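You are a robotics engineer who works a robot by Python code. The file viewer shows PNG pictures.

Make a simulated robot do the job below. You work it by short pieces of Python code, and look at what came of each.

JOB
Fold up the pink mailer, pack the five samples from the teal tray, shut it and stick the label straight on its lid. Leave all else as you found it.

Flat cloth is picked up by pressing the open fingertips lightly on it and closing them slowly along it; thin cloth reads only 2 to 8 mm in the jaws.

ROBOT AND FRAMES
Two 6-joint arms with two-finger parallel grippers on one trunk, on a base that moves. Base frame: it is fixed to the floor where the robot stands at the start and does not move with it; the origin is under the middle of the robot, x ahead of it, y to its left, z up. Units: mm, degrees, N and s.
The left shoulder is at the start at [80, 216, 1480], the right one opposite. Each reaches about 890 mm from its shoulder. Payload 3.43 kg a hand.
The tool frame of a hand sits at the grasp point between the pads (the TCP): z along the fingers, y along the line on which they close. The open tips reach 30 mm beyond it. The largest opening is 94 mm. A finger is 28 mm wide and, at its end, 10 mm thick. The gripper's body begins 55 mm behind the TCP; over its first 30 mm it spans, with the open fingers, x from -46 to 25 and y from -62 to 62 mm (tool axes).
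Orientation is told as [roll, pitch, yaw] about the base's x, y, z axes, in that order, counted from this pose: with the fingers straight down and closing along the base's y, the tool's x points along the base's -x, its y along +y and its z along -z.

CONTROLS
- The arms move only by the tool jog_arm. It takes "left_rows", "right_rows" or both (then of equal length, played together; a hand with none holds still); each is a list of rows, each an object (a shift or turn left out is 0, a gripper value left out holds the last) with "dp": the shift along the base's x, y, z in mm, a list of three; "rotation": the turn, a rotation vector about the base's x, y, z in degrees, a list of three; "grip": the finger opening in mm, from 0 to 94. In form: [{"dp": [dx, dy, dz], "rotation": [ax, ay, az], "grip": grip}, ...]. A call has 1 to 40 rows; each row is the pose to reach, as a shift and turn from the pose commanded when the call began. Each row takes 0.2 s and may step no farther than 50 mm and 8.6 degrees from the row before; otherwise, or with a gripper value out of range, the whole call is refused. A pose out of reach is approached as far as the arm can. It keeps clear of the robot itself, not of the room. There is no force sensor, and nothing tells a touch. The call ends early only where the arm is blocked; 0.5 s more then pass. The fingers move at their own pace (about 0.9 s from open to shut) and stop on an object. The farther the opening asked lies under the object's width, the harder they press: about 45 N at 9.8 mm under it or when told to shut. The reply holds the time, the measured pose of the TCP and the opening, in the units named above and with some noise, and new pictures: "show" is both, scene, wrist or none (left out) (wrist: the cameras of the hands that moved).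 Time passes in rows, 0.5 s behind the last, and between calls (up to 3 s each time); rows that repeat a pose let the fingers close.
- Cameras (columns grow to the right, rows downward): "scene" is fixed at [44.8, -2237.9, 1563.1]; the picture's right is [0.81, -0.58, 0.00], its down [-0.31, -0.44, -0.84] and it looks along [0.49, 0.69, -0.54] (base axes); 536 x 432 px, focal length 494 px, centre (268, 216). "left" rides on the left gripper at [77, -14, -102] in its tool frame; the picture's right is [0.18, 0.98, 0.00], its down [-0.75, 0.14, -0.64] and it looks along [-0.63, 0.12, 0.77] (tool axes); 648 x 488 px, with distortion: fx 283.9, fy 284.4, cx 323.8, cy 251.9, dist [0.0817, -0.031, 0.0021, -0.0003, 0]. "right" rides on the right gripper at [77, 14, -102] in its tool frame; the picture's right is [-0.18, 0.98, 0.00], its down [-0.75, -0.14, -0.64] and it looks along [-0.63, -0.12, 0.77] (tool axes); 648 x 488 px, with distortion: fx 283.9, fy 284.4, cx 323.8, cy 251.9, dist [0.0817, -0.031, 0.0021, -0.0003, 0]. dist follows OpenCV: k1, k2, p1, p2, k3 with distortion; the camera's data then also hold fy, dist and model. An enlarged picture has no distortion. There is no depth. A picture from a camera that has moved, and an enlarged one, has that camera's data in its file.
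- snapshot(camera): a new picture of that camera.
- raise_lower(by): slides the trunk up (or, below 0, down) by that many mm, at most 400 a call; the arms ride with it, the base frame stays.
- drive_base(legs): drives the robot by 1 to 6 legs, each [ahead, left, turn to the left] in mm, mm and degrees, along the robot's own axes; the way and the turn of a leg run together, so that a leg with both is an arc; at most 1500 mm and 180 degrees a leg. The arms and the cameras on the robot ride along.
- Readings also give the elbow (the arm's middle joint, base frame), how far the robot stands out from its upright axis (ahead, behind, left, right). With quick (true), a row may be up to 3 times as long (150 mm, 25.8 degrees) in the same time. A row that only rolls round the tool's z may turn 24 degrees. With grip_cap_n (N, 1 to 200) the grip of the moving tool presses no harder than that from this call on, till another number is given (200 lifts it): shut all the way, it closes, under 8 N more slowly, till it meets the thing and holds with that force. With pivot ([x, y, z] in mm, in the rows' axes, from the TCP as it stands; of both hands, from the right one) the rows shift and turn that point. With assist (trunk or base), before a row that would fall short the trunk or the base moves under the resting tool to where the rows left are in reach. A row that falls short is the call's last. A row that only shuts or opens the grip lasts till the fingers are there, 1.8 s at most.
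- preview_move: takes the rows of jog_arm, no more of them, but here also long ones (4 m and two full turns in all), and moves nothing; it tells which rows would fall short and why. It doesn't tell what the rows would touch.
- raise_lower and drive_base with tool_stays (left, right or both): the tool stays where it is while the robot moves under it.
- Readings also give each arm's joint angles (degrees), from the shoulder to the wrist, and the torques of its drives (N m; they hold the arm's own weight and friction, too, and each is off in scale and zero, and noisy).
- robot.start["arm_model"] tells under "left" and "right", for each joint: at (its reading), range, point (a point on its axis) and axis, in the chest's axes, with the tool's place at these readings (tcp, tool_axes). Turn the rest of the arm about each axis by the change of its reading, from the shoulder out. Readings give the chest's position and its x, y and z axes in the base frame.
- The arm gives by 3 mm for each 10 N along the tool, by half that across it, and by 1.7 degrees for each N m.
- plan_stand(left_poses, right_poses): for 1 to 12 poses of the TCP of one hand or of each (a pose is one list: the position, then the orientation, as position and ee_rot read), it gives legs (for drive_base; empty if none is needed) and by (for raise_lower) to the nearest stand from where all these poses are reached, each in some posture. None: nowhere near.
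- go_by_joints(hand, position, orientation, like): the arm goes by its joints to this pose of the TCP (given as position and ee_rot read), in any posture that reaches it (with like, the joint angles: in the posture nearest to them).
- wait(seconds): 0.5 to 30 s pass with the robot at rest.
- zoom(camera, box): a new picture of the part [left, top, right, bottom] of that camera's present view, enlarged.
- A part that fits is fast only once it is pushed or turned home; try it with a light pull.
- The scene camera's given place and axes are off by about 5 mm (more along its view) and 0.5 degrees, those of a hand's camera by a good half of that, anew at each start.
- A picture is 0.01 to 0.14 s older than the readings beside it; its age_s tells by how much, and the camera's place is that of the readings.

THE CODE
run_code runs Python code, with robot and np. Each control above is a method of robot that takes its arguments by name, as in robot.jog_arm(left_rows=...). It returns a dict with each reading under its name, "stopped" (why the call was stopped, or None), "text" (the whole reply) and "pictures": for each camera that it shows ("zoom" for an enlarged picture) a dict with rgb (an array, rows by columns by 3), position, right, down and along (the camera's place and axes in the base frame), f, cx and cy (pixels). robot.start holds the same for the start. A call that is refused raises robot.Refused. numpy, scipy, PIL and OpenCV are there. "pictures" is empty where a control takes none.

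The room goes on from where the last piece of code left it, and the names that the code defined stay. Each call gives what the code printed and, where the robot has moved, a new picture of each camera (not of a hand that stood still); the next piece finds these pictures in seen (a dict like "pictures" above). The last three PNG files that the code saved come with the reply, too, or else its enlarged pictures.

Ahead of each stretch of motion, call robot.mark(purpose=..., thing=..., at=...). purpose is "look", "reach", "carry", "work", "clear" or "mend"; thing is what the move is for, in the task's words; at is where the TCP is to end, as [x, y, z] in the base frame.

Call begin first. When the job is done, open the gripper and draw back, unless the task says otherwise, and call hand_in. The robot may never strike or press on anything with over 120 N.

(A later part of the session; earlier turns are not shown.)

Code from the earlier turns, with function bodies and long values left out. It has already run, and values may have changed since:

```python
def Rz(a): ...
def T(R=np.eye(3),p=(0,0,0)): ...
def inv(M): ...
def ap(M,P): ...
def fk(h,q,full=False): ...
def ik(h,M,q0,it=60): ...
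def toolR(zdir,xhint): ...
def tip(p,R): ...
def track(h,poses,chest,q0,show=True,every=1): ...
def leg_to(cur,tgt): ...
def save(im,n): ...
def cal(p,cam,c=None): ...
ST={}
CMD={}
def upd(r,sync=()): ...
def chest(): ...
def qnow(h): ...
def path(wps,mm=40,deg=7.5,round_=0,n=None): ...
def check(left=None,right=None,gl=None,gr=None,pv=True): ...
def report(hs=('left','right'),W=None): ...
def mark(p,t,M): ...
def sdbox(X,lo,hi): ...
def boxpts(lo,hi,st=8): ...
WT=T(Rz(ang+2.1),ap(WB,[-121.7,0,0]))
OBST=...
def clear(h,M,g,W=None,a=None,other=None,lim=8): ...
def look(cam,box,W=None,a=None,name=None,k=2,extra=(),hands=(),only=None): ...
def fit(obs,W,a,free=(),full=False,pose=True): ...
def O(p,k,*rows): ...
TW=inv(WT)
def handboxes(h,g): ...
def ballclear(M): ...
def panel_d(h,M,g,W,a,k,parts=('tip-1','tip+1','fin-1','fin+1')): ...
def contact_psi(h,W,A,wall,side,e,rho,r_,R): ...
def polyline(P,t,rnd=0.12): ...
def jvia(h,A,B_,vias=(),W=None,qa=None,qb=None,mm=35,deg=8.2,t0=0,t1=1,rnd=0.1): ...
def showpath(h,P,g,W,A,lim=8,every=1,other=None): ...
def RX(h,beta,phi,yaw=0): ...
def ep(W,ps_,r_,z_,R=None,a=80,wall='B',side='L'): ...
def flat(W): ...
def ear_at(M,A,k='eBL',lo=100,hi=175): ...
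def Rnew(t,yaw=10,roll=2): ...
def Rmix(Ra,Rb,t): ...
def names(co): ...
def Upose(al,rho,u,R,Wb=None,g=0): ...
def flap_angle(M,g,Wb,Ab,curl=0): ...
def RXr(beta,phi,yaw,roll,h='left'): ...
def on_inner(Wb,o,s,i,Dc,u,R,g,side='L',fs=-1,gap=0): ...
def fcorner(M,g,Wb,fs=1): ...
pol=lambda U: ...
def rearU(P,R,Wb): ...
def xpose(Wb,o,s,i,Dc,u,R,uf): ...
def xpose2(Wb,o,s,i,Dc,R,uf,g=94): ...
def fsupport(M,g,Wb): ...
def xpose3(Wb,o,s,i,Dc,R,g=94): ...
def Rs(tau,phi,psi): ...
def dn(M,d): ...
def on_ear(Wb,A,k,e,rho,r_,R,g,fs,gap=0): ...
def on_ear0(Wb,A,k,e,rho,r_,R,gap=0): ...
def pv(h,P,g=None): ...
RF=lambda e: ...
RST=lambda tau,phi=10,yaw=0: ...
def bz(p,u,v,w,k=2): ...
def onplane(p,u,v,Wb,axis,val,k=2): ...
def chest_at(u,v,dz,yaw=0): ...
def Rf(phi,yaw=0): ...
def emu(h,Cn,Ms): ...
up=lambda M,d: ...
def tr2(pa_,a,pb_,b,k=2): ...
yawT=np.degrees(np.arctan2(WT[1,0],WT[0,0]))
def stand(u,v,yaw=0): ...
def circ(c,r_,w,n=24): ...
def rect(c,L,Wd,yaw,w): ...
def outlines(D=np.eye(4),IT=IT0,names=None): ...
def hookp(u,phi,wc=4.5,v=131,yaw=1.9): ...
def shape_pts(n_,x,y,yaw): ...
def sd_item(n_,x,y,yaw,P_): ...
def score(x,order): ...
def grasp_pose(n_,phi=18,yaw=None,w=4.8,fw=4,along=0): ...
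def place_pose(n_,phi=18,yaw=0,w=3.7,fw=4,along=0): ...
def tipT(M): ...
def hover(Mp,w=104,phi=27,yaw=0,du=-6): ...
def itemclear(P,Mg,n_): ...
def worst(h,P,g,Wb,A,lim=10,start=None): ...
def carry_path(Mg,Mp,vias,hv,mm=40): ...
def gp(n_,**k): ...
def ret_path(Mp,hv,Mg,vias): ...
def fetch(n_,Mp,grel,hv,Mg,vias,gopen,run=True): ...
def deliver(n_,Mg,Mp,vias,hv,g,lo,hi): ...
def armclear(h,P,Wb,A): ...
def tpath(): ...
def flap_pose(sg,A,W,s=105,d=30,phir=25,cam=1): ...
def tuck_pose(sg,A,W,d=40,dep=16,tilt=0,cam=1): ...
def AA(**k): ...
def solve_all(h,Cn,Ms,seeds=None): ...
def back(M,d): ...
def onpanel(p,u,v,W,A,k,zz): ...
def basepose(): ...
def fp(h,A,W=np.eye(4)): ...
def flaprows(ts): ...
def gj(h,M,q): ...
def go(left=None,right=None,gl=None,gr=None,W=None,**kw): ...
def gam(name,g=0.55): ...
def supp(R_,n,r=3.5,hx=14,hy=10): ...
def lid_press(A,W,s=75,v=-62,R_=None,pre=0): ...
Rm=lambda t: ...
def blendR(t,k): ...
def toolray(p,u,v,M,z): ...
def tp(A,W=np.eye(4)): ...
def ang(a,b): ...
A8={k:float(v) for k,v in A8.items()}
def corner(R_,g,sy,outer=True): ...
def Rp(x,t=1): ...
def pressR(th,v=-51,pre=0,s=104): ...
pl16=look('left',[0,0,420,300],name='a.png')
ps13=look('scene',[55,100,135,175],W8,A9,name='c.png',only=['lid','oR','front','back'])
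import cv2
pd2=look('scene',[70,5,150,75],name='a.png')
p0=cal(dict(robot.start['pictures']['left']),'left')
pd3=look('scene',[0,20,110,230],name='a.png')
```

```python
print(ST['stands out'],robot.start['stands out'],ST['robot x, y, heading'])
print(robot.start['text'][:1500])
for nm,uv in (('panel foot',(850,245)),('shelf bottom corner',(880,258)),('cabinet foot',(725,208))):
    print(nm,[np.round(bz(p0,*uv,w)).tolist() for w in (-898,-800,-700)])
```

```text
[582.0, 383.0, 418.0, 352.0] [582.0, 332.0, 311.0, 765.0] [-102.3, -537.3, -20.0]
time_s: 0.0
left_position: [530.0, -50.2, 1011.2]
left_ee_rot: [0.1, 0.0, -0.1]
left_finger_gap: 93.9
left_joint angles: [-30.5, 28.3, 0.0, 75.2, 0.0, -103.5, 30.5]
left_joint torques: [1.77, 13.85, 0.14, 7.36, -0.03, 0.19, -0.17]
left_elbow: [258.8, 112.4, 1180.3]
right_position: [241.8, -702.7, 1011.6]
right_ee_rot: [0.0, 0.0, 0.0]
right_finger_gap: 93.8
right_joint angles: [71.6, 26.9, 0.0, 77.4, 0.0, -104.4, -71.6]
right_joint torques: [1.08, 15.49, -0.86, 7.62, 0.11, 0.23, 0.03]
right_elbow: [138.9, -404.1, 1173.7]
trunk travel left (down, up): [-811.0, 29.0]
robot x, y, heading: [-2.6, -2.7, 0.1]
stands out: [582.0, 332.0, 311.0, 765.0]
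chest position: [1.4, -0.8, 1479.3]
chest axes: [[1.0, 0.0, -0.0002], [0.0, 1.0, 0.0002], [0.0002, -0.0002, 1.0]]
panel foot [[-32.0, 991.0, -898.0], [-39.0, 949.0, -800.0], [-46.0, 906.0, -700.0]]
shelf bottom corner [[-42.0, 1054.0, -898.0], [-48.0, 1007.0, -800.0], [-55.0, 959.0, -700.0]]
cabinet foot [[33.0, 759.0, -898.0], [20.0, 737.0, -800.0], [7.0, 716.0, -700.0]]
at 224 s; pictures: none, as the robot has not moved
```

```python
OBST.update(wipes=([85,768,0],[236,925,72]),pan=([285,635,0],[465,1030,68]),tubes=([68,1177,0],[150,1232,152]),side=([-1500,803,-40],[0,1400,0]),sideparts=([-700,880,0],[-10,1400,60]))
WLB=T(Rz(-13.5),[187,1232,73.0])    # label frame in bench coords: origin at the middle of its free end
def label_pose(WLB,a=6,b=-23,dz=0,pitch=0):
    return WT@WLB@tip([a,b,dz],toolR([0,np.cos(np.radians(pitch)),-np.sin(np.radians(pitch))],[-1,0,0]))
def armpts(h,Cn,q):
    F,P_,A_=fk(h,q,True); P_=ap(TW@Cn,np.array(P_)); return P_[2],ap(TW@Cn@F,[0,0,-205])
def forearm_clear(h,Cn,q,r=48):
    el,wr=armpts(h,Cn,q); X=np.linspace(el,wr,30)
    return {k:round(float(sdbox(X,np.array(lo,float),np.array(hi,float)).min()-r)) for k,(lo,hi) in OBST.items() if sdbox(X,np.array(lo,float),np.array(hi,float)).min()-r<45}
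G=label_pose(WLB); print(clear('right',G,24,lim=40))
for ub,vb,yw,dz in ((-335,470,85,-40),(-335,470,85,-70),(-335,500,85,-20),(-335,500,85,-50),(-330,470,90,-40),(-350,470,78,-70),(-380,500,90,-70),(-330,520,90,0),(-330,520,90,-20)):
    Cn=chest_at(ub,vb,dz,yw); q,e=ik('right',inv(Cn)@G,[0,30,30,150,-40,-60])
    print(ub,vb,yw,dz,np.round(q),round(e,1),np.round(armpts('right',Cn,q)[0]),forearm_clear('right',Cn,q))
```

```text
{'tip-1/tubes': 18.7, 'fin-1/tubes': 15.2, 'tip+1/tubes': 18.7, 'fin+1/tubes': 15.2, 'rail/bench': 11.0, 'wrist/bench': 33.0}
-335 470 85 -40 [ 24.  47.   2. 159. -43. -75.] 10.9 [ 25. 784. 320.] {'bench': 34, 'wipes': -5}
-335 470 85 -70 [ 24.  34.  32. 146. -28. -59.] 0.0 [ -0. 737. 234.] {'bench': 25, 'wipes': -16}
-335 500 85 -20 [ 25.  38.  16. 154. -40. -69.] 15.8 [ 13. 776. 297.] {'bench': 29, 'wipes': -7}
-335 500 85 -50 [ 25.  29.  37. 143. -29. -56.] 0.0 [ -7. 741. 234.] {'bench': 25, 'wipes': -16}
-330 470 90 -40 [ 30.  37.  20. 151. -36. -66.] 0.0 [  9. 765. 275.] {'bench': 25, 'wipes': -10}
-350 470 78 -70 [ 16.  40.  24. 152. -29. -65.] 13.3 [ -0. 732. 256.] {'bench': 36, 'wipes': -12}
-380 500 90 -70 [ 37.  30.  40. 128. -30. -43.] 0.0 [-38. 750. 215.] {'bench': 25, 'wipes': -18}
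-330 520 90 0 [ 33.  31.  23. 149. -40. -65.] 0.0 [  5. 783. 290.] {'bench': 25, 'wipes': -6}
-330 520 90 -20 [ 33.  25.  38. 142. -33. -56.] 0.0 [-13. 756. 248.] {'bench': 25, 'wipes': -13}
at 224 s; pictures: none, as the robot has not moved
```

```python
WIP=T(Rz(29.3),[160,846,0]); WIH=np.array([55,56,0])
def wipes_d(X): return sdbox(ap(inv(WIP),X),np.array([-55,-56,0.]),np.array([55,56,71.])).min()
OBST.pop('wipes',None)
def label_pose(WLB,a=6,b=-23,dz=0,pitch=0,psi=0):
    return WT@WLB@tip([a,b,dz],Rz(psi)@toolR([0,np.cos(np.radians(pitch)),-np.sin(np.radians(pitch))],[-1,0,0]))
for pitch,psi in ((0,0),(0,-10),(3,-10),(0,-18)):
  G=label_pose(WLB,pitch=pitch,psi=psi); print(pitch,psi,clear('right',G,24,lim=30))
  for ub,vb,yw,dz in ((-330,470,90,-35),(-330,470,90,-15),(-330,520,90,0),(-345,500,85,0),(-360,500,90,0)):
    Cn=chest_at(ub,vb,dz,yw); q,e=ik('right',inv(Cn)@G,[0,30,30,150,-40,-60]); el,wr=armpts('right',Cn,q)
    print('   ',ub,vb,yw,dz,np.round(q),round(e,1),'wipes',round(wipes_d(np.linspace(el,wr,40))-44),forearm_clear('right',Cn,q))
```

```text
0 0 {'tip-1/tubes': 18.7, 'fin-1/tubes': 15.2, 'tip+1/tubes': 18.7, 'fin+1/tubes': 15.2, 'rail/bench': 11.0}
    -330 470 90 -35 [ 30.  42.   9. 155. -41. -71.] 2.1 wipes 23 {'bench': 27}
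    -330 470 90 -15 [ 30.  40.  12. 157. -40. -72.] 18.8 wipes 24 {'bench': 37}
    -330 520 90 0 [ 33.  31.  23. 149. -40. -65.] 0.0 wipes 23 {'bench': 25}
    -345 500 85 0 [ 26.  43.   2. 158. -47. -75.] 23.4 wipes 25 {'bench': 44}
    -360 500 90 0 [ 35.  36.  17. 150. -41. -67.] 22.5 wipes 25 {'bench': 40}
0 -10 {'tip-1/tubes': 15.9, 'fin-1/tubes': 8.7, 'tip+1/tubes': 15.9, 'fin+1/tubes': 8.7, 'rail/bench': 11.0}
    -330 470 90 -35 [ 25.  35.  23. 177. -32. -87.] 0.0 wipes 42 {'bench': 25}
    -330 470 90 -15 [ 25.  37.  17. 177. -36. -88.] 13.5 wipes 46 {'bench': 34}
    -330 520 90 0 [ 28.  27.  30. 172. -33. -83.] 0.0 wipes 44 {'bench': 25}
    -345 500 85 0 [ 22.  42.   4. 176. -44. -87.] 18.2 wipes 51 {'bench': 40}
    -360 500 90 0 [ 30.  34.  19. 170. -37. -82.] 14.5 wipes 50 {'bench': 36}
3 -10 {'tip-1/tubes': 15.4, 'fin-1/tubes': 8.2, 'tip+1/tubes': 16.1, 'fin+1/tubes': 8.8, 'rail/bench': 15.5}
    -330 470 90 -35 [ 25.  31.  33. 176. -23. -86.] 0.0 wipes 43 {'bench': 37}
    -330 470 90 -15 [ 25.  44.   4. 177. -39. -88.] 2.9 wipes 56 {'bench': 41}
    -330 520 90 0 [ 28.  24.  38. 170. -25. -81.] 0.0 wipes 47 {'bench': 37}
    -345 500 85 0 [ 22.  40.   9. 175. -38. -86.] 12.0 wipes 56 {'bench': 44}
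    -360 500 90 0 [ 30.  44.   2. 171. -43. -84.] 4.6 wipes 68 {}
0 -18 {'tip-1/tubes': 14.0, 'fin-1/tubes': 3.2, 'tip+1/tubes': 14.0, 'fin+1/tubes': 3.2, 'rail/bench': 11.0, 'rail/tubes': 28.2, 'cam/tubes': 29.0, 'cam/sideparts': 27.1}
    -330 470 90 -35 [  21.   37.   19.  198.  -35. -105.] 0.0 wipes 63 {'bench': 25, 'sideparts': 26}
    -330 470 90 -15 [  21.   33.   26.  198.  -31. -105.] 12.7 wipes 62 {'bench': 39, 'sideparts': 28}
    -330 520 90 0 [  24.   27.   30.  194.  -34. -102.] 0.0 wipes 64 {'bench': 25, 'sideparts': 25}
    -345 500 85 0 [  18.   36.   17.  193.  -38. -100.] 21.1 wipes 69 {'bench': 40, 'sideparts': 27}
    -360 500 90 0 [ 26.  31.  26. 189. -32. -98.] 12.3 wipes 69 {'bench': 40, 'sideparts': 27}
at 224 s; pictures: none, as the robot has not moved
```

```python
W9,A9=fit(O(ps13,2,(299,780,'oR',(-72.7,-113,0)),(867,733,'oR',(72.7,-113,0)),(825,481,'oR',(72.7,-184,0)),(866,174,'back',(142.5,110.3,1.35)),(818,474,'back',(142.5,-110.3,1.35)),(905,395,'back',(71.5,110.3,0)))+O(pl16,2,(201,431,'oL',(72.7,184,0)),(245,728,'oL',(72.7,113,0)),(663,241,'sR',(69,-184,0)),(1021,418,'front',(-142.5,-110.3,1.35))),WT@T(Rz(-4.5),[120.8,-117.2,0]),{**A8,'lid':91,'tuck':89},['front'])
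print(ap(TW,W9[:3,3]),np.degrees(np.arctan2((TW@W9)[1,0],(TW@W9)[0,0])))
WP=W9; AB={k:float(v) for k,v in A9.items()}
C=chest()
RT=WT@tip([95,-375,245],Rz(-62)@toolR([0,np.cos(np.radians(22)),-np.sin(np.radians(22))],[-1,0,0]))
LPR=toolR([0.3,-0.62,-0.72],[0,-0.7,0.7])
LT=WT@tip([60,20,235],LPR)
PR=path([CMD['right'],up(CMD['right'],45),RT],mm=40,deg=8,round_=16)
PLl=path([CMD['left'],LT],mm=40,deg=8,n=len(PR))
track('right',PR,C,qnow('right'),every=2); track('left',PLl,C,qnow('left'),every=3)
print(worst('right',PR[1:],77,WP,AB,start=PR[0],lim=15),worst('left',PLl,7,WP,AB,lim=15)); check(left=PLl,right=PR)
CS=chest_at(-325,465,-55,90)
H0=CS@inv(C)@RT; print(tipT(H0),tipT(CS@inv(C)@LT))
G=label_pose(WLB); Hv=up(back(G,95),75)
P=path([H0,Hv],mm=40,deg=7)+path([Hv,up(back(G,45),5),G],mm=30,deg=7)
track('right',P,CS,ik('right',inv(C)@RT,[10,5,95,80,-45,0])[0],every=1); showpath('right',P,24,None,None,lim=30)
```

```text
shift [-1.81  1.1   0.71  0.    0.    0.  ] {'front': np.float64(85.1)} res mm [0.9 0.9 1.4 2.9 2.1 3.8 1.8 3.  2.1 1. ]
[ 119.08 -115.96    0.  ] -3.785383157851368
0 [ -2.  10.  95.  30. -86.  13.] err0.0 m29
2 [  6.   6. 104.  36. -85.  20.] err0.0 m30
4 [ 13.   3. 110.  43. -81.  26.] err0.0 m34
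6 [ 20.   0. 115.  48. -77.  33.] err0.0 m32
8 [ 26.  -2. 119.  52. -72.  41.] err0.0 m28
0 [  20.   22.   54. -100.  106.  -95.] err0.0 m9
3 [  18.   14.   85. -111.  103.  -82.] err0.0 m12
6 [  15.   12.  106. -125.  105.  -74.] err0.0 m10
8 [  11.   13.  116. -135.  108.  -70.] err0.0 m7
{'tip-1/oR': 14.1, 'tip-1/sR': 14.1} {}
left 9 rows; margin 7 maxstep [ 2.  6. 17.  6.  2.  8.] err 0.0 end [  11.   13.  116. -135.  108.  -70.]
right 9 rows; margin 28 maxstep [4. 2. 6. 3. 5. 4.] err 0.0 end [ 26.  -2. 119.  52. -72.  41.]
every row is in reach
[ -71.08 1029.7   190.48] [-466.09  994.75  180.49]
0 [ 28.  -2. 116.  53. -65.  39.] err0.0 m31
1 [ 30.  -1. 112.  54. -58.  37.] err0.0 m35
2 [ 31.  -1. 108.  56. -50.  34.] err0.0 m39
3 [ 32.   1. 103.  59. -42.  31.] err0.0 m44
4 [ 32.   3.  97.  63. -34.  26.] err0.0 m50
5 [ 33.   5.  91.  70. -27.  19.] err0.0 m56
6 [ 33.   8.  84.  84. -19.   6.] err0.0 m63
7 [ 32.  11.  76.  98. -19.  -8.] err0.0 m66
8 [ 31.  14.  68. 113. -19. -24.] err0.0 m51
9 [ 31.  19.  58. 127. -22. -39.] err0.0 m37
10 [ 30.  24.  47. 137. -25. -50.] err0.0 m27
11 [ 29.  32.  33. 147. -29. -60.] err0.0 m17
Traceback (most recent call last):
  File "code223", line 16, in <module>
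    track('right',P,CS,ik('right',inv(C)@RT,[10,5,95,80,-45,0])[0],every=1); showpath('right',P,24,None,None,lim=30)
                                                                             ~~~~~~~~^^^^^^^^^^^^^^^^^^^^^^^^^^^^^^^
  File "code57", line 15, in showpath
    print(i,np.round(ap(inv(W)@M,[0,0,30])),clear(h,M,gi,W,A,lim=lim,other=other))
                        ~~~^^^
  File "code11", line 16, in inv
    def inv(M): return np.linalg.inv(M)
                       ~~~~~~~~~~~~~^^^
numpy.linalg.LinAlgError: 0-dimensional array given. Array must be at least two-dimensional
at 224 s; pictures: scene
```

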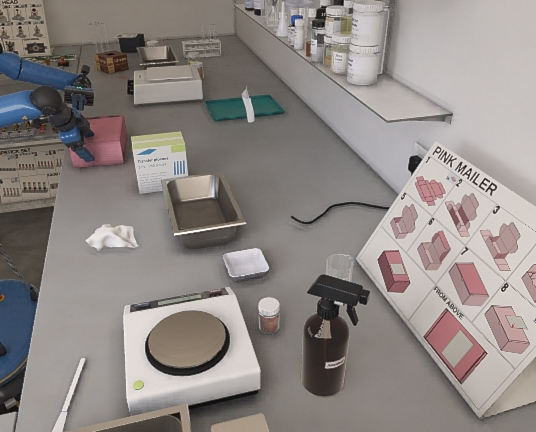

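```python
LPR=toolR([0.42,-0.62,-0.66],[0,-0.7,0.7]); LT=WT@tip([65,20,270],LPR)
PLl=path([CMD['left'],LT],mm=40,deg=8,n=len(PR)); check(left=PLl,right=PR)
if 'every' in pv('left',PLl):
    mark('clear','lid of the pink mailer',RT)
    r=go(left=PLl,right=PR,gl=[0],gr=[77,77,65,50,35,26],W=WT)
    ps14=look('scene',[60,105,135,175],WP,AB,name='c.png',only=['lid','oR','front','back'])
    pl17=look('left',[150,0,500,300],WP,AB,name='a.png',only=['lid','sR','sL','front'])
```

```text
left 9 rows; margin 10 maxstep [ 2.  7. 19.  6.  2.  9.] err 0.0 end [  11.   11.  122. -134.  104.  -67.]
right 9 rows; margin 28 maxstep [4. 2. 6. 3. 5. 4.] err 0.0 end [ 26.  -2. 119.  52. -72.  41.]
every row is in reach
left tip [ 63.6  20.3 269.9] z [ 0.42 -0.62 -0.66] | meas-cmd [-1.5  0.2 -0.1] [-0.1 -0.2  0.2] gap 0.2 q [11.4, 11.0, 0.0, 122.6, -134.6, 103.8, -66.8] tau [3.04, 8.44, 0.02, 6.63, 0.39, -0.18, -0.16]
right tip [  94.5 -375.4  246.7] z [ 0.82  0.44 -0.37] | meas-cmd [-0.5 -0.5  1.6] [ 0.3 -0.1  0.2] gap 26.1 q [26.0, -1.7, 0.0, 119.5, 52.2, -72.1, 41.2] tau [1.27, 6.9, -0.88, 8.11, 0.91, 1.01, 0.07]
t 226.7 chest [-98.8, -539.6, 1480.0]
at 227 s; pictures: scene, right, left, c.png, a.png
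```

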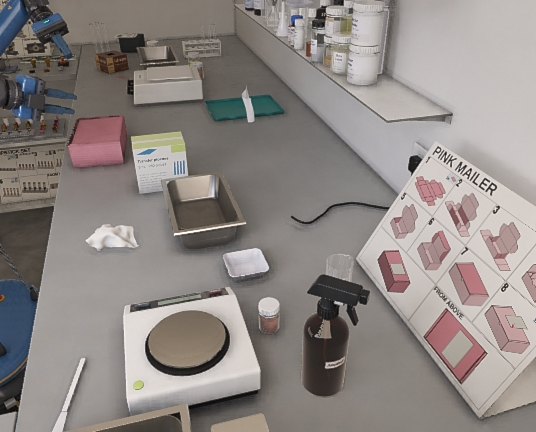

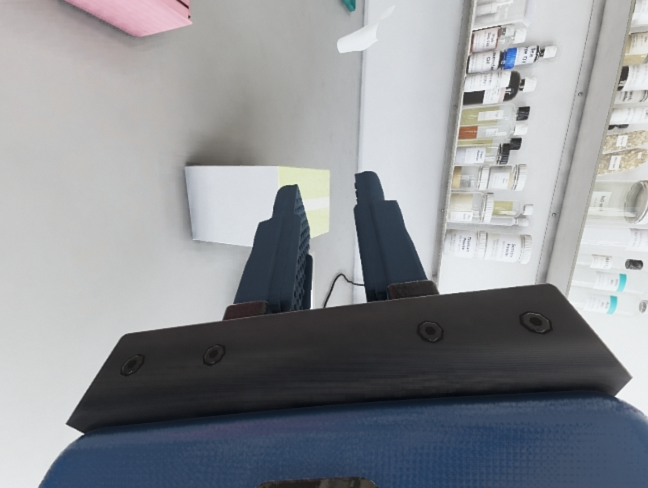

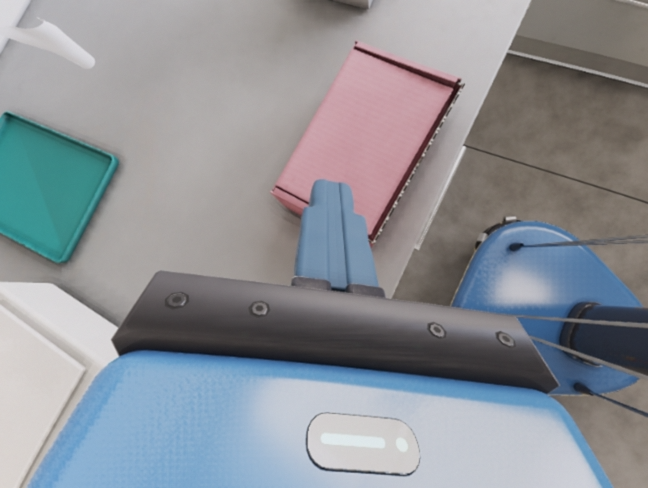

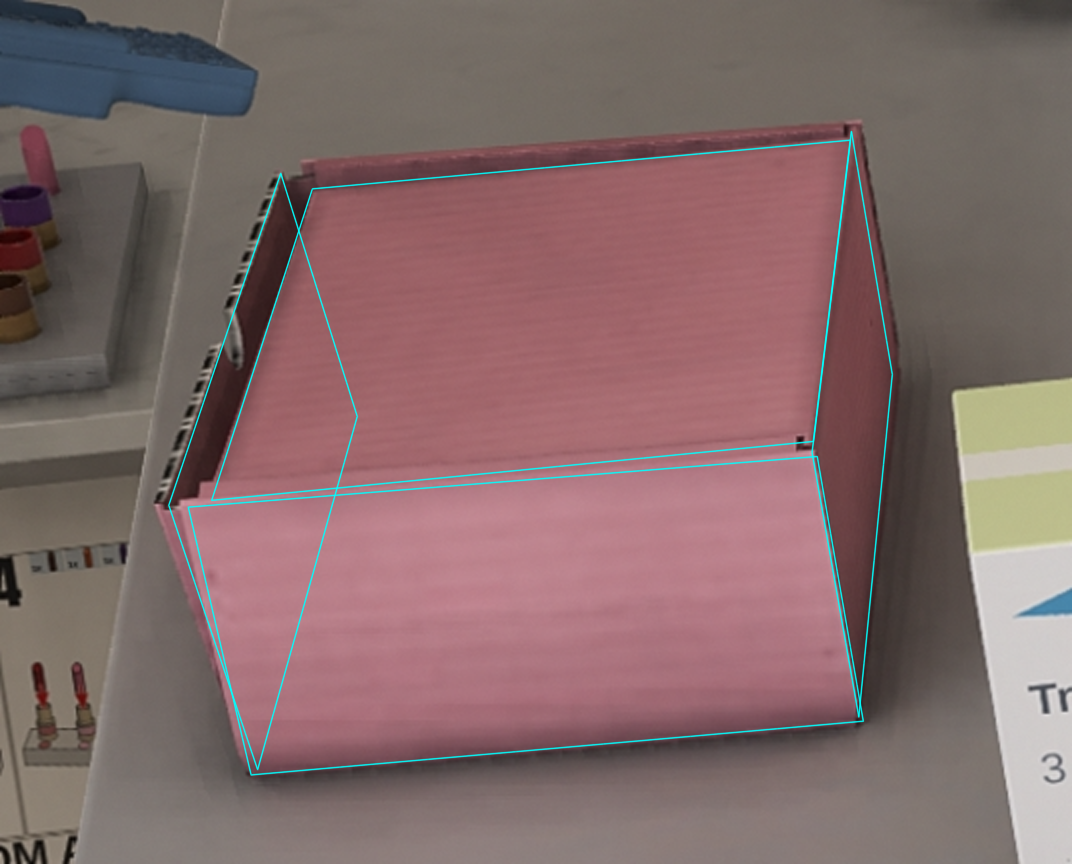

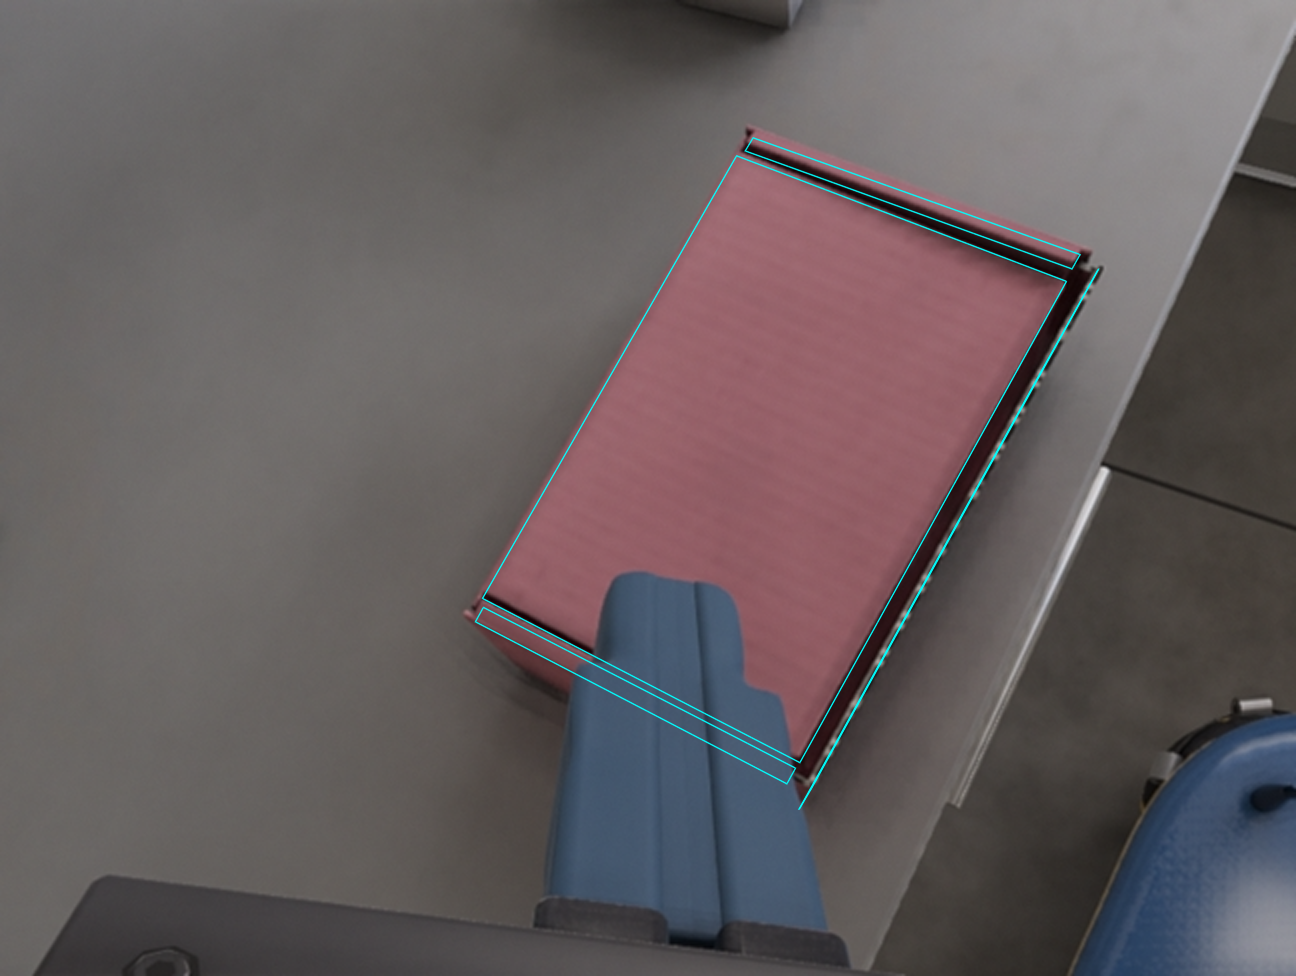

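```python
lg=leg_to(basepose(),stand(-440,180,90)); print(lg)
mark('reach','label',label_pose(WLB))
r=robot.drive_base(legs=[lg]); upd(r,('left','right')); print(r['stopped']); report(('left','right'),WT); print(ap(TW,ST['chest position']),basepose()[2]-yawT,ST['stands out'])
```

```text
[258.80361816033286, 213.48853046889525, 89.9845939394338]
None
left tip [-589.7  709.5  270.5] z [ 0.61  0.44 -0.66] | meas-cmd [0. 0. 0.] [0. 0. 0.] gap 0.2 q [11.4, 11.0, 0.0, 122.4, -134.4, 103.8, -66.9] tau [1.36, 9.07, 0.21, 6.41, 0.41, -0.37, -0.26]
right tip [-194.6  746.5  245. ] z [-0.45  0.81 -0.37] | meas-cmd [0. 0. 0.] [0. 0. 0.] gap 26.1 q [25.9, -1.8, 0.0, 119.5, 52.1, -71.9, 41.2] tau [1.12, 7.08, -0.94, 7.83, 1.08, 0.92, 0.04]
t 231.2 chest [32.6, -269.8, 1480.4]
[-438.92  177.92  581.8 ] 91.06103833857671 [578.0, 412.0, 352.0, 422.0]
at 231 s; pictures: scene, right, left
```

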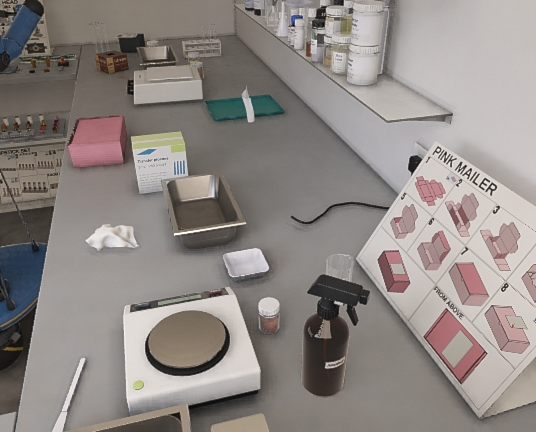

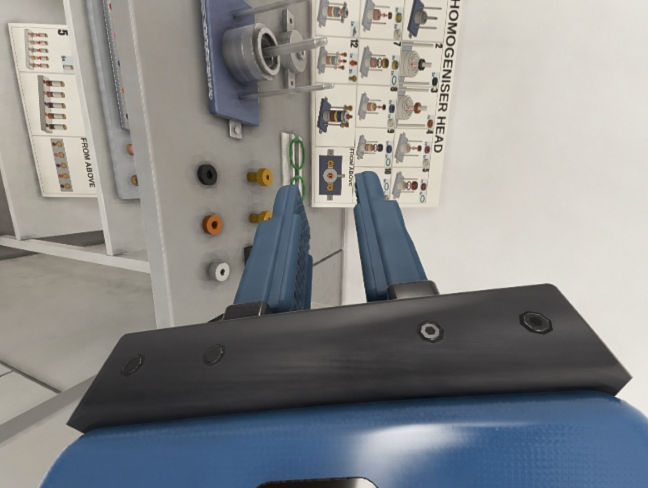

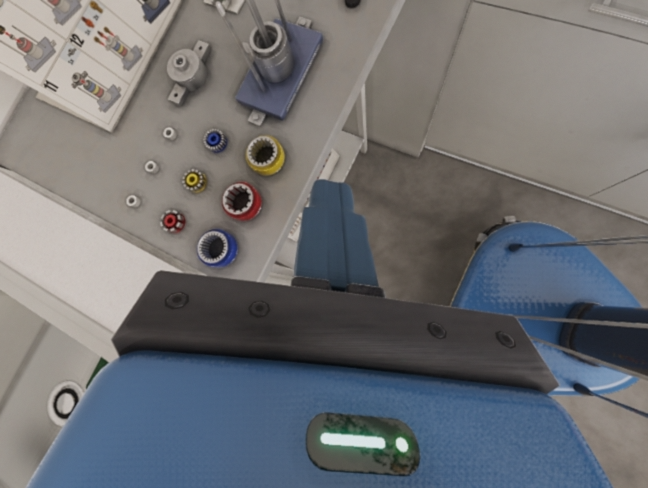

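```python
pR_=cal(dict(seen['right']),'right'); pL_=cal(dict(seen['left']),'left')
b1=lambda p,u,v,w: np.round(bz(p,u,v,w,k=1))
print('card bottom right',b1(pR_,312,207,3),'card bottom left',b1(pL_,110,131,3))
for v_ in (1250,1300,1350): print('card top right',np.round(onplane(pR_,437,207,WT,1,v_,k=1)))
print('housing base',b1(pL_,268,72,15),b1(pR_,228,55,15))
for v_ in (900,940,980): print('rod top',[np.round(onplane(pR_,*uv,WT,1,v_,k=1)).tolist() for uv in((325,40),(325,57),(313,87))])
print('edge',b1(pR_,165,320,0),b1(pR_,125,0,0),b1(pL_,405,0,0),b1(pL_,262,275,0))
for w in (-300,-450,-600,-750): print('shelves',w,b1(pR_,100,0,w),b1(pR_,112,255,w),'|',b1(pR_,10,23,w),b1(pR_,42,196,w),'|',b1(pL_,362,140,w))
pz_=look('right',[0,0,340,260],name='a.png')
```

```text
card bottom right [-148. 1214.    3.] card bottom left [-573. 1201.    3.]
card top right [-158. 1250.  270.]
card top right [-155. 1300.  268.]
card top right [-151. 1350.  266.]
housing base [-380.  971.   15.] [-357.  949.   15.]
rod top [[-333.0, 900.0, 172.0], [-319.0, 900.0, 172.0], [-296.0, 900.0, 159.0]]
rod top [[-350.0, 940.0, 154.0], [-335.0, 940.0, 154.0], [-308.0, 940.0, 140.0]]
rod top [[-368.0, 980.0, 136.0], [-351.0, 980.0, 136.0], [-321.0, 980.0, 120.0]]
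edge [-41. 829.   0.] [-362.  833.    0.] [-191.  823.    0.] [-674.  830.    0.]
shelves -300 [-497. 1005. -300.] [ -57.  953. -300.] | [-411.  873. -300.] [-172.  870. -300.] | [-274.  868. -300.]
shelves -450 [-570. 1102. -450.] [ -20. 1038. -450.] | [-462.  938. -450.] [-164.  933. -450.] | [-200.  910. -450.]
shelves -600 [-643. 1199. -600.] [  18. 1122. -600.] | [-513. 1002. -600.] [-156.  997. -600.] | [-127.  952. -600.]
shelves -750 [-715. 1297. -750.] [  55. 1207. -750.] | [-564. 1067. -750.] [-147. 1061. -750.] | [ -54.  994. -750.]
at 231 s; pictures: a.png
```

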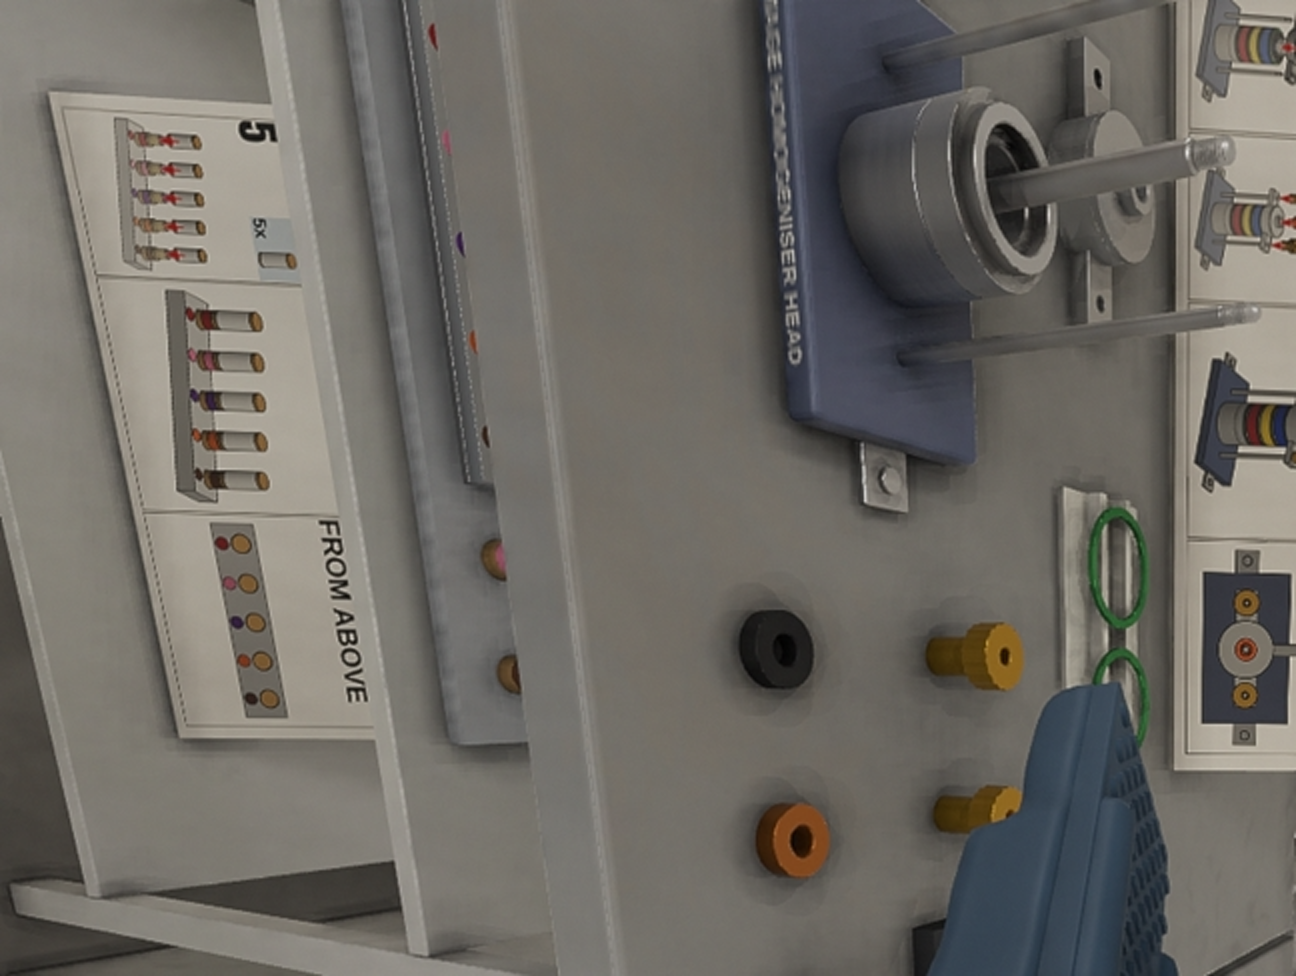

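```python
OBST.update(side=([-1500,815,-40],[0,1400,0]),rods=([-440,900,0],[-290,1020,160]),card2=([-580,1195,0],[-145,1400,280]))
lg=leg_to(basepose(),stand(-335,530,90)); print(lg)
r=robot.drive_base(legs=[lg]); upd(r,('left','right')); print(r['stopped']); report(('left','right'),WT); print(ap(TW,ST['chest position']),basepose()[2]-yawT,ST['stands out'])
def labpoly(WLB,L=114.5,Wd=76): return ap(WT@WLB,np.array([[0,-Wd/2,0],[L,-Wd/2,0],[L,Wd/2,0],[0,Wd/2,0],[0,-Wd/2,0]]))
pr20=look('right',[0,0,648,488],name='a.png',extra=[labpoly(WLB)])
```

```text
[351.10850871945377, -107.17846088684368, -1.061038338576708]
None
left tip [-477.7 1067.4  271.1] z [ 0.62  0.43 -0.66] | meas-cmd [0. 0. 0.] [0. 0. 0.] gap 0.2 q [11.4, 11.0, 0.0, 122.4, -134.4, 103.8, -66.9] tau [2.11, 8.71, 0.14, 7.07, 0.4, -0.42, -0.15]
right tip [ -82.8 1095.9  245.7] z [-0.44  0.82 -0.37] | meas-cmd [0. 0. 0.] [0. 0. 0.] gap 26.1 q [25.8, -1.8, 0.0, 119.5, 52.1, -71.9, 41.3] tau [1.08, 6.62, -1.08, 8.11, 0.97, 0.97, 0.06]
t 234.9 chest [250.2, 26.1, 1480.3]
[-337.2   530.85  581.7 ] 90.02078615205585 [577.0, 377.0, 343.0, 421.0]
at 235 s; pictures: scene, right, left, a.png
```

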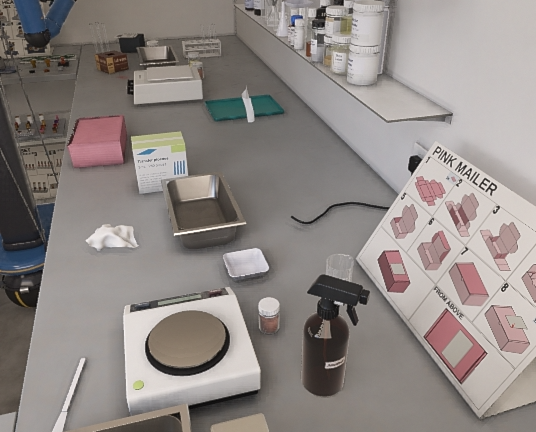

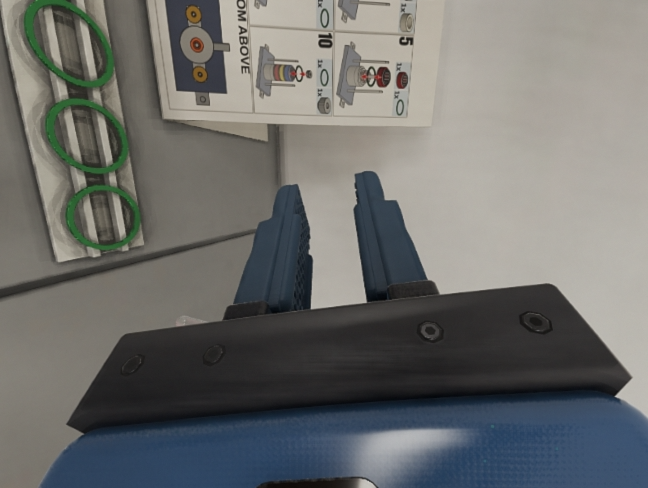

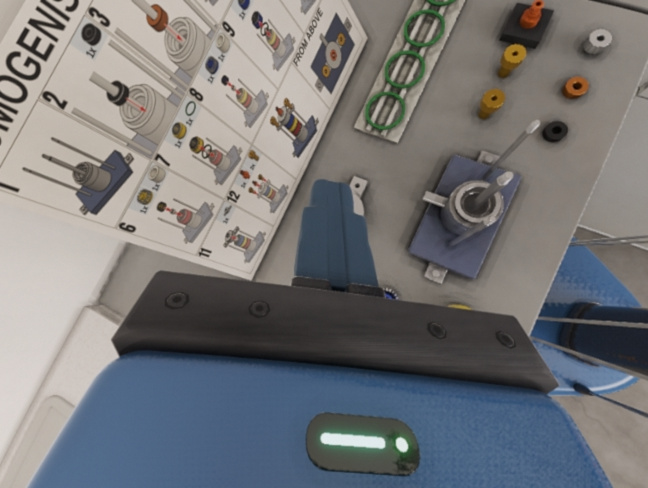

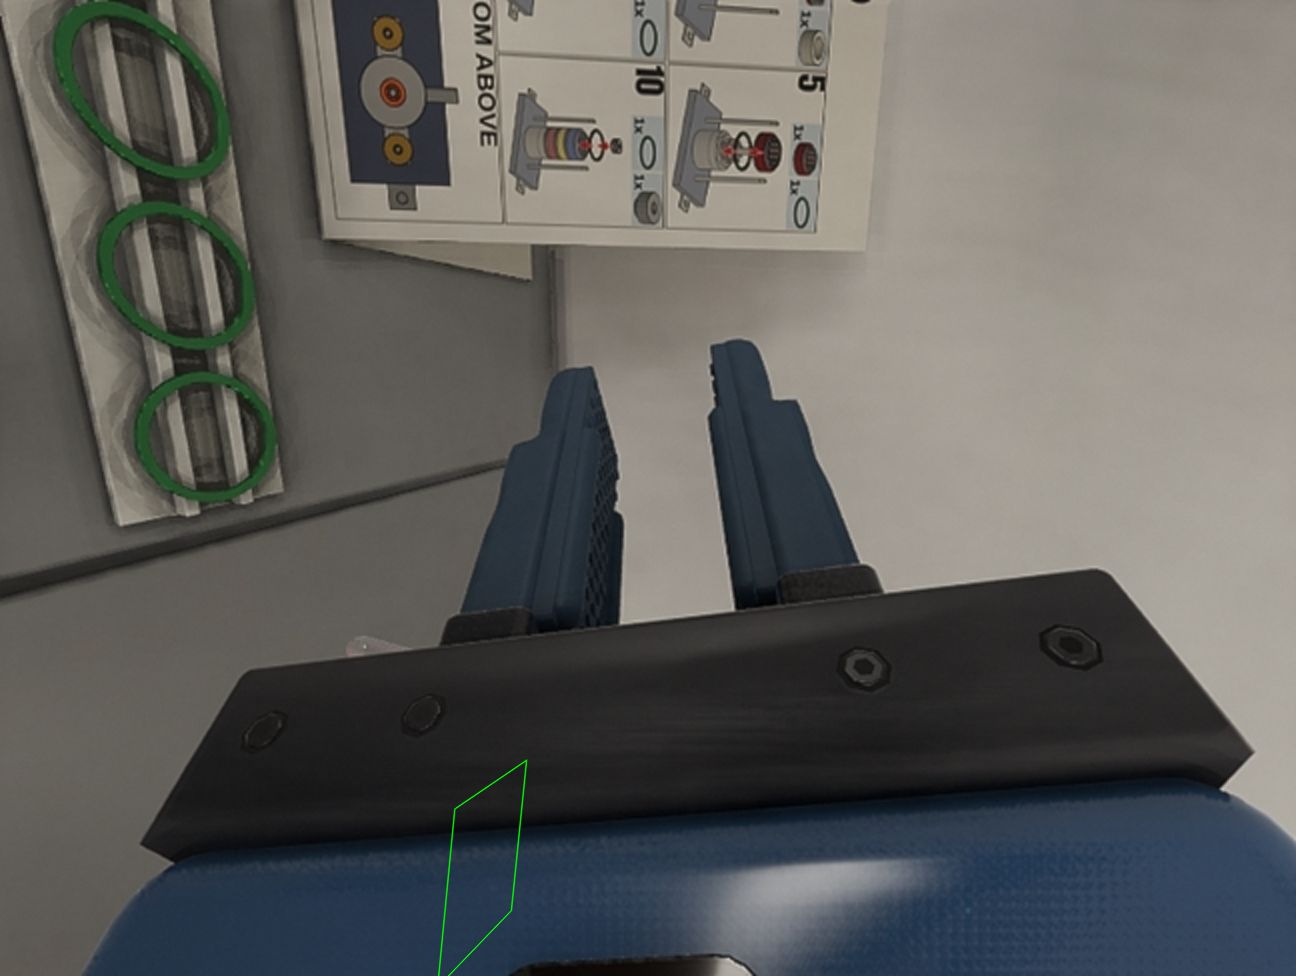

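```python
G=label_pose(WLB); Hv=up(back(G,90),62); C=chest()
P=path([CMD['right'],Hv],mm=42,deg=7)
P2=path([Hv,up(back(G,45),5),G],mm=25,deg=7)
t=track('right',P+P2,C,qnow('right'),every=1)
for M,(q,e) in zip(P+P2,t):
    el,wr=armpts('right',C,q); print(np.round(tipT(M)),clear('right',M,26,lim=30),round(wipes_d(np.linspace(el,wr,40))-44),forearm_clear('right',C,q))
t_=pv('right',P); print(t_,pv('right',P+P2))
```

```text
0 [ 29.  -3. 116.  55. -65.  36.] err0.0 m31
1 [ 32.  -4. 111.  58. -57.  31.] err0.0 m36
2 [ 34.  -4. 106.  62. -50.  26.] err0.0 m41
3 [ 36.  -4. 101.  68. -43.  19.] err0.0 m46
4 [ 38.  -2.  94.  77. -37.  10.] err0.0 m53
5 [ 39.   0.  86.  90. -31.  -3.] err0.0 m61
6 [ 40.   3.  77. 108. -28. -20.] err0.0 m56
7 [ 39.   7.  70. 116. -28. -29.] err0.0 m48
8 [ 38.  10.  61. 125. -30. -39.] err0.0 m39
9 [ 37.  15.  51. 133. -33. -48.] err0.0 m31
10 [ 36.  21.  42. 139. -35. -54.] err0.0 m25
11 [ 35.  29.  27. 145. -39. -62.] err0.0 m19
[ -47. 1101.  230.] {} 188 {}
[ -12. 1105.  214.] {} 163 {}
[  24. 1109.  198.] {} 135 {}
[  59. 1112.  182.] {} 106 {}
[  95. 1116.  167.] {} 77 {}
[ 131. 1118.  151.] {} 49 {}
[ 166. 1121.  135.] {} 20 {}
[ 170. 1135.  116.] {} 5 {}
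[ 173. 1149.   98.] {'tip-1/tubes': 26.4, 'tip+1/tubes': 26.4} -4 {}
[ 177. 1163.   79.] {'tip-1/tubes': 16.7, 'tip+1/tubes': 16.7, 'rail/bench': 17.5} -6 {'bench': 32}
[ 182. 1185.   76.] {'tip-1/tubes': 15.8, 'fin-1/tubes': 16.4, 'tip+1/tubes': 15.8, 'fin+1/tubes': 16.4, 'rail/bench': 13.6} 7 {'bench': 28}
[ 187. 1208.   73.] {'tip-1/tubes': 18.7, 'fin-1/tubes': 15.2, 'tip+1/tubes': 18.7, 'fin+1/tubes': 15.2, 'rail/bench': 11.0} 23 {'bench': 25}
every row is in reach every row is in reach
at 235 s; pictures: scene
```

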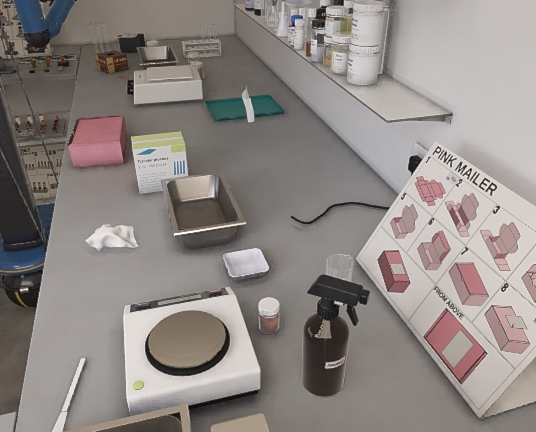

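```python
def fullcheck(P,g,q=None):
    t=track('right',P,chest(),qnow('right') if q is None else q,False)
    for M,(q,e) in zip(P,t):
        el,wr=armpts('right',chest(),q); hb=min(wipes_d(ap(TW@M,boxpts(lo,hi))) for lo,hi in handboxes('right',g).values())
        print(np.round(tipT(M)),np.round(q),{k:v for k,v in clear('right',M,g,lim=20).items()},'wipes',round(wipes_d(np.linspace(el,wr,40))-44),round(wipes_d(wr[None])-52),round(hb))
Hv=label_pose(WLB,b=-23-72,dz=48,pitch=13); Pre=label_pose(WLB,b=-23-26,dz=4,pitch=7)
P=path([CMD['right'],Hv],mm=42,deg=7); P2=path([Hv,Pre,G],mm=18,deg=4)
fullcheck(P+P2,34); print(pv('right',P+P2))
```

```text
[ -47. 1103.  228.] [ 29.  -2. 116.  52. -66.  38.] {} wipes 191 194 183
[ -11. 1110.  210.] [ 31.  -3. 112.  53. -60.  36.] {} wipes 171 169 159
[  25. 1116.  192.] [ 33.  -2. 107.  54. -54.  34.] {} wipes 149 145 136
[  62. 1122.  174.] [ 35.  -1. 102.  55. -47.  32.] {} wipes 127 121 114
[  98. 1128.  157.] [ 36.   0.  96.  57. -41.  30.] {} wipes 105 98 93
[ 134. 1133.  139.] [ 37.   3.  89.  60. -34.  26.] {} wipes 84 76 75
[ 171. 1138.  121.] [ 38.   5.  82.  65. -26.  21.] {} wipes 62 54 59
[ 173. 1149.  110.] [ 38.   8.  76.  75. -24.  11.] {} wipes 48 40 45
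[ 176. 1160.   99.] [ 37.  10.  70.  88. -23.  -2.] {'tip+1/tubes': 16.1} wipes 36 28 31
[ 179. 1171.   88.] [ 36.  13.  63. 102. -23. -16.] {'tip-1/tubes': 15.2, 'tip+1/tubes': 15.6} wipes 27 19 21
[ 181. 1182.   78.] [ 36.  16.  55. 116. -25. -31.] {'tip-1/tubes': 15.1, 'fin-1/tubes': 18.9, 'tip+1/tubes': 15.6, 'fin+1/tubes': 16.0} wipes 21 14 25
[ 184. 1195.   75.] [ 35.  21.  44. 132. -30. -47.] {'tip-1/tubes': 15.3, 'fin-1/tubes': 15.2, 'tip+1/tubes': 15.9, 'fin+1/tubes': 15.4, 'rail/bench': 18.5} wipes 20 15 36
[ 187. 1208.   73.] [ 35.  29.  27. 145. -39. -62.] {'tip-1/tubes': 18.7, 'fin-1/tubes': 15.2, 'tip+1/tubes': 18.7, 'fin+1/tubes': 15.2, 'rail/bench': 11.0} wipes 23 22 49
every row is in reach
at 235 s; pictures: scene
```

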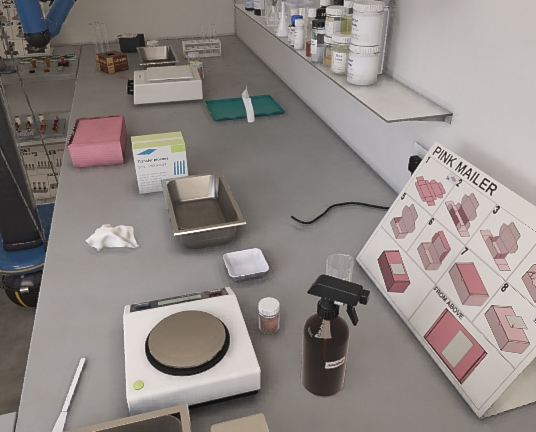

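```python
mark('reach','label',G)
r=go(right=P,gr=[34],W=WT)
tubes=[ap(WT,np.array([[u,v,0],[u,v,150]])) for u,v in ((79,1190),(109,1187),(108.5,1222),(140,1189))]
pr21=look('right',[0,0,648,488],name='a.png',extra=[labpoly(WLB)]+tubes)
ps21=look('scene',[85,10,165,80],name='c.png',extra=[labpoly(WLB)],hands=('right',))
```

```text
right tip [ 172.1 1139.5  120.9] z [ 0.23  0.95 -0.22] | meas-cmd [ 1.4  1.2 -0.1] [ 0.1  0.2 -0. ] gap 33.9 q [38.3, 5.6, 0.0, 82.1, 65.3, -26.7, 21.5] tau [0.57, 9.6, -0.72, 8.76, 0.61, 0.72, 0.08]
t 236.9 chest [249.4, 27.8, 1480.0]
at 237 s; pictures: scene, right, a.png, c.png
```

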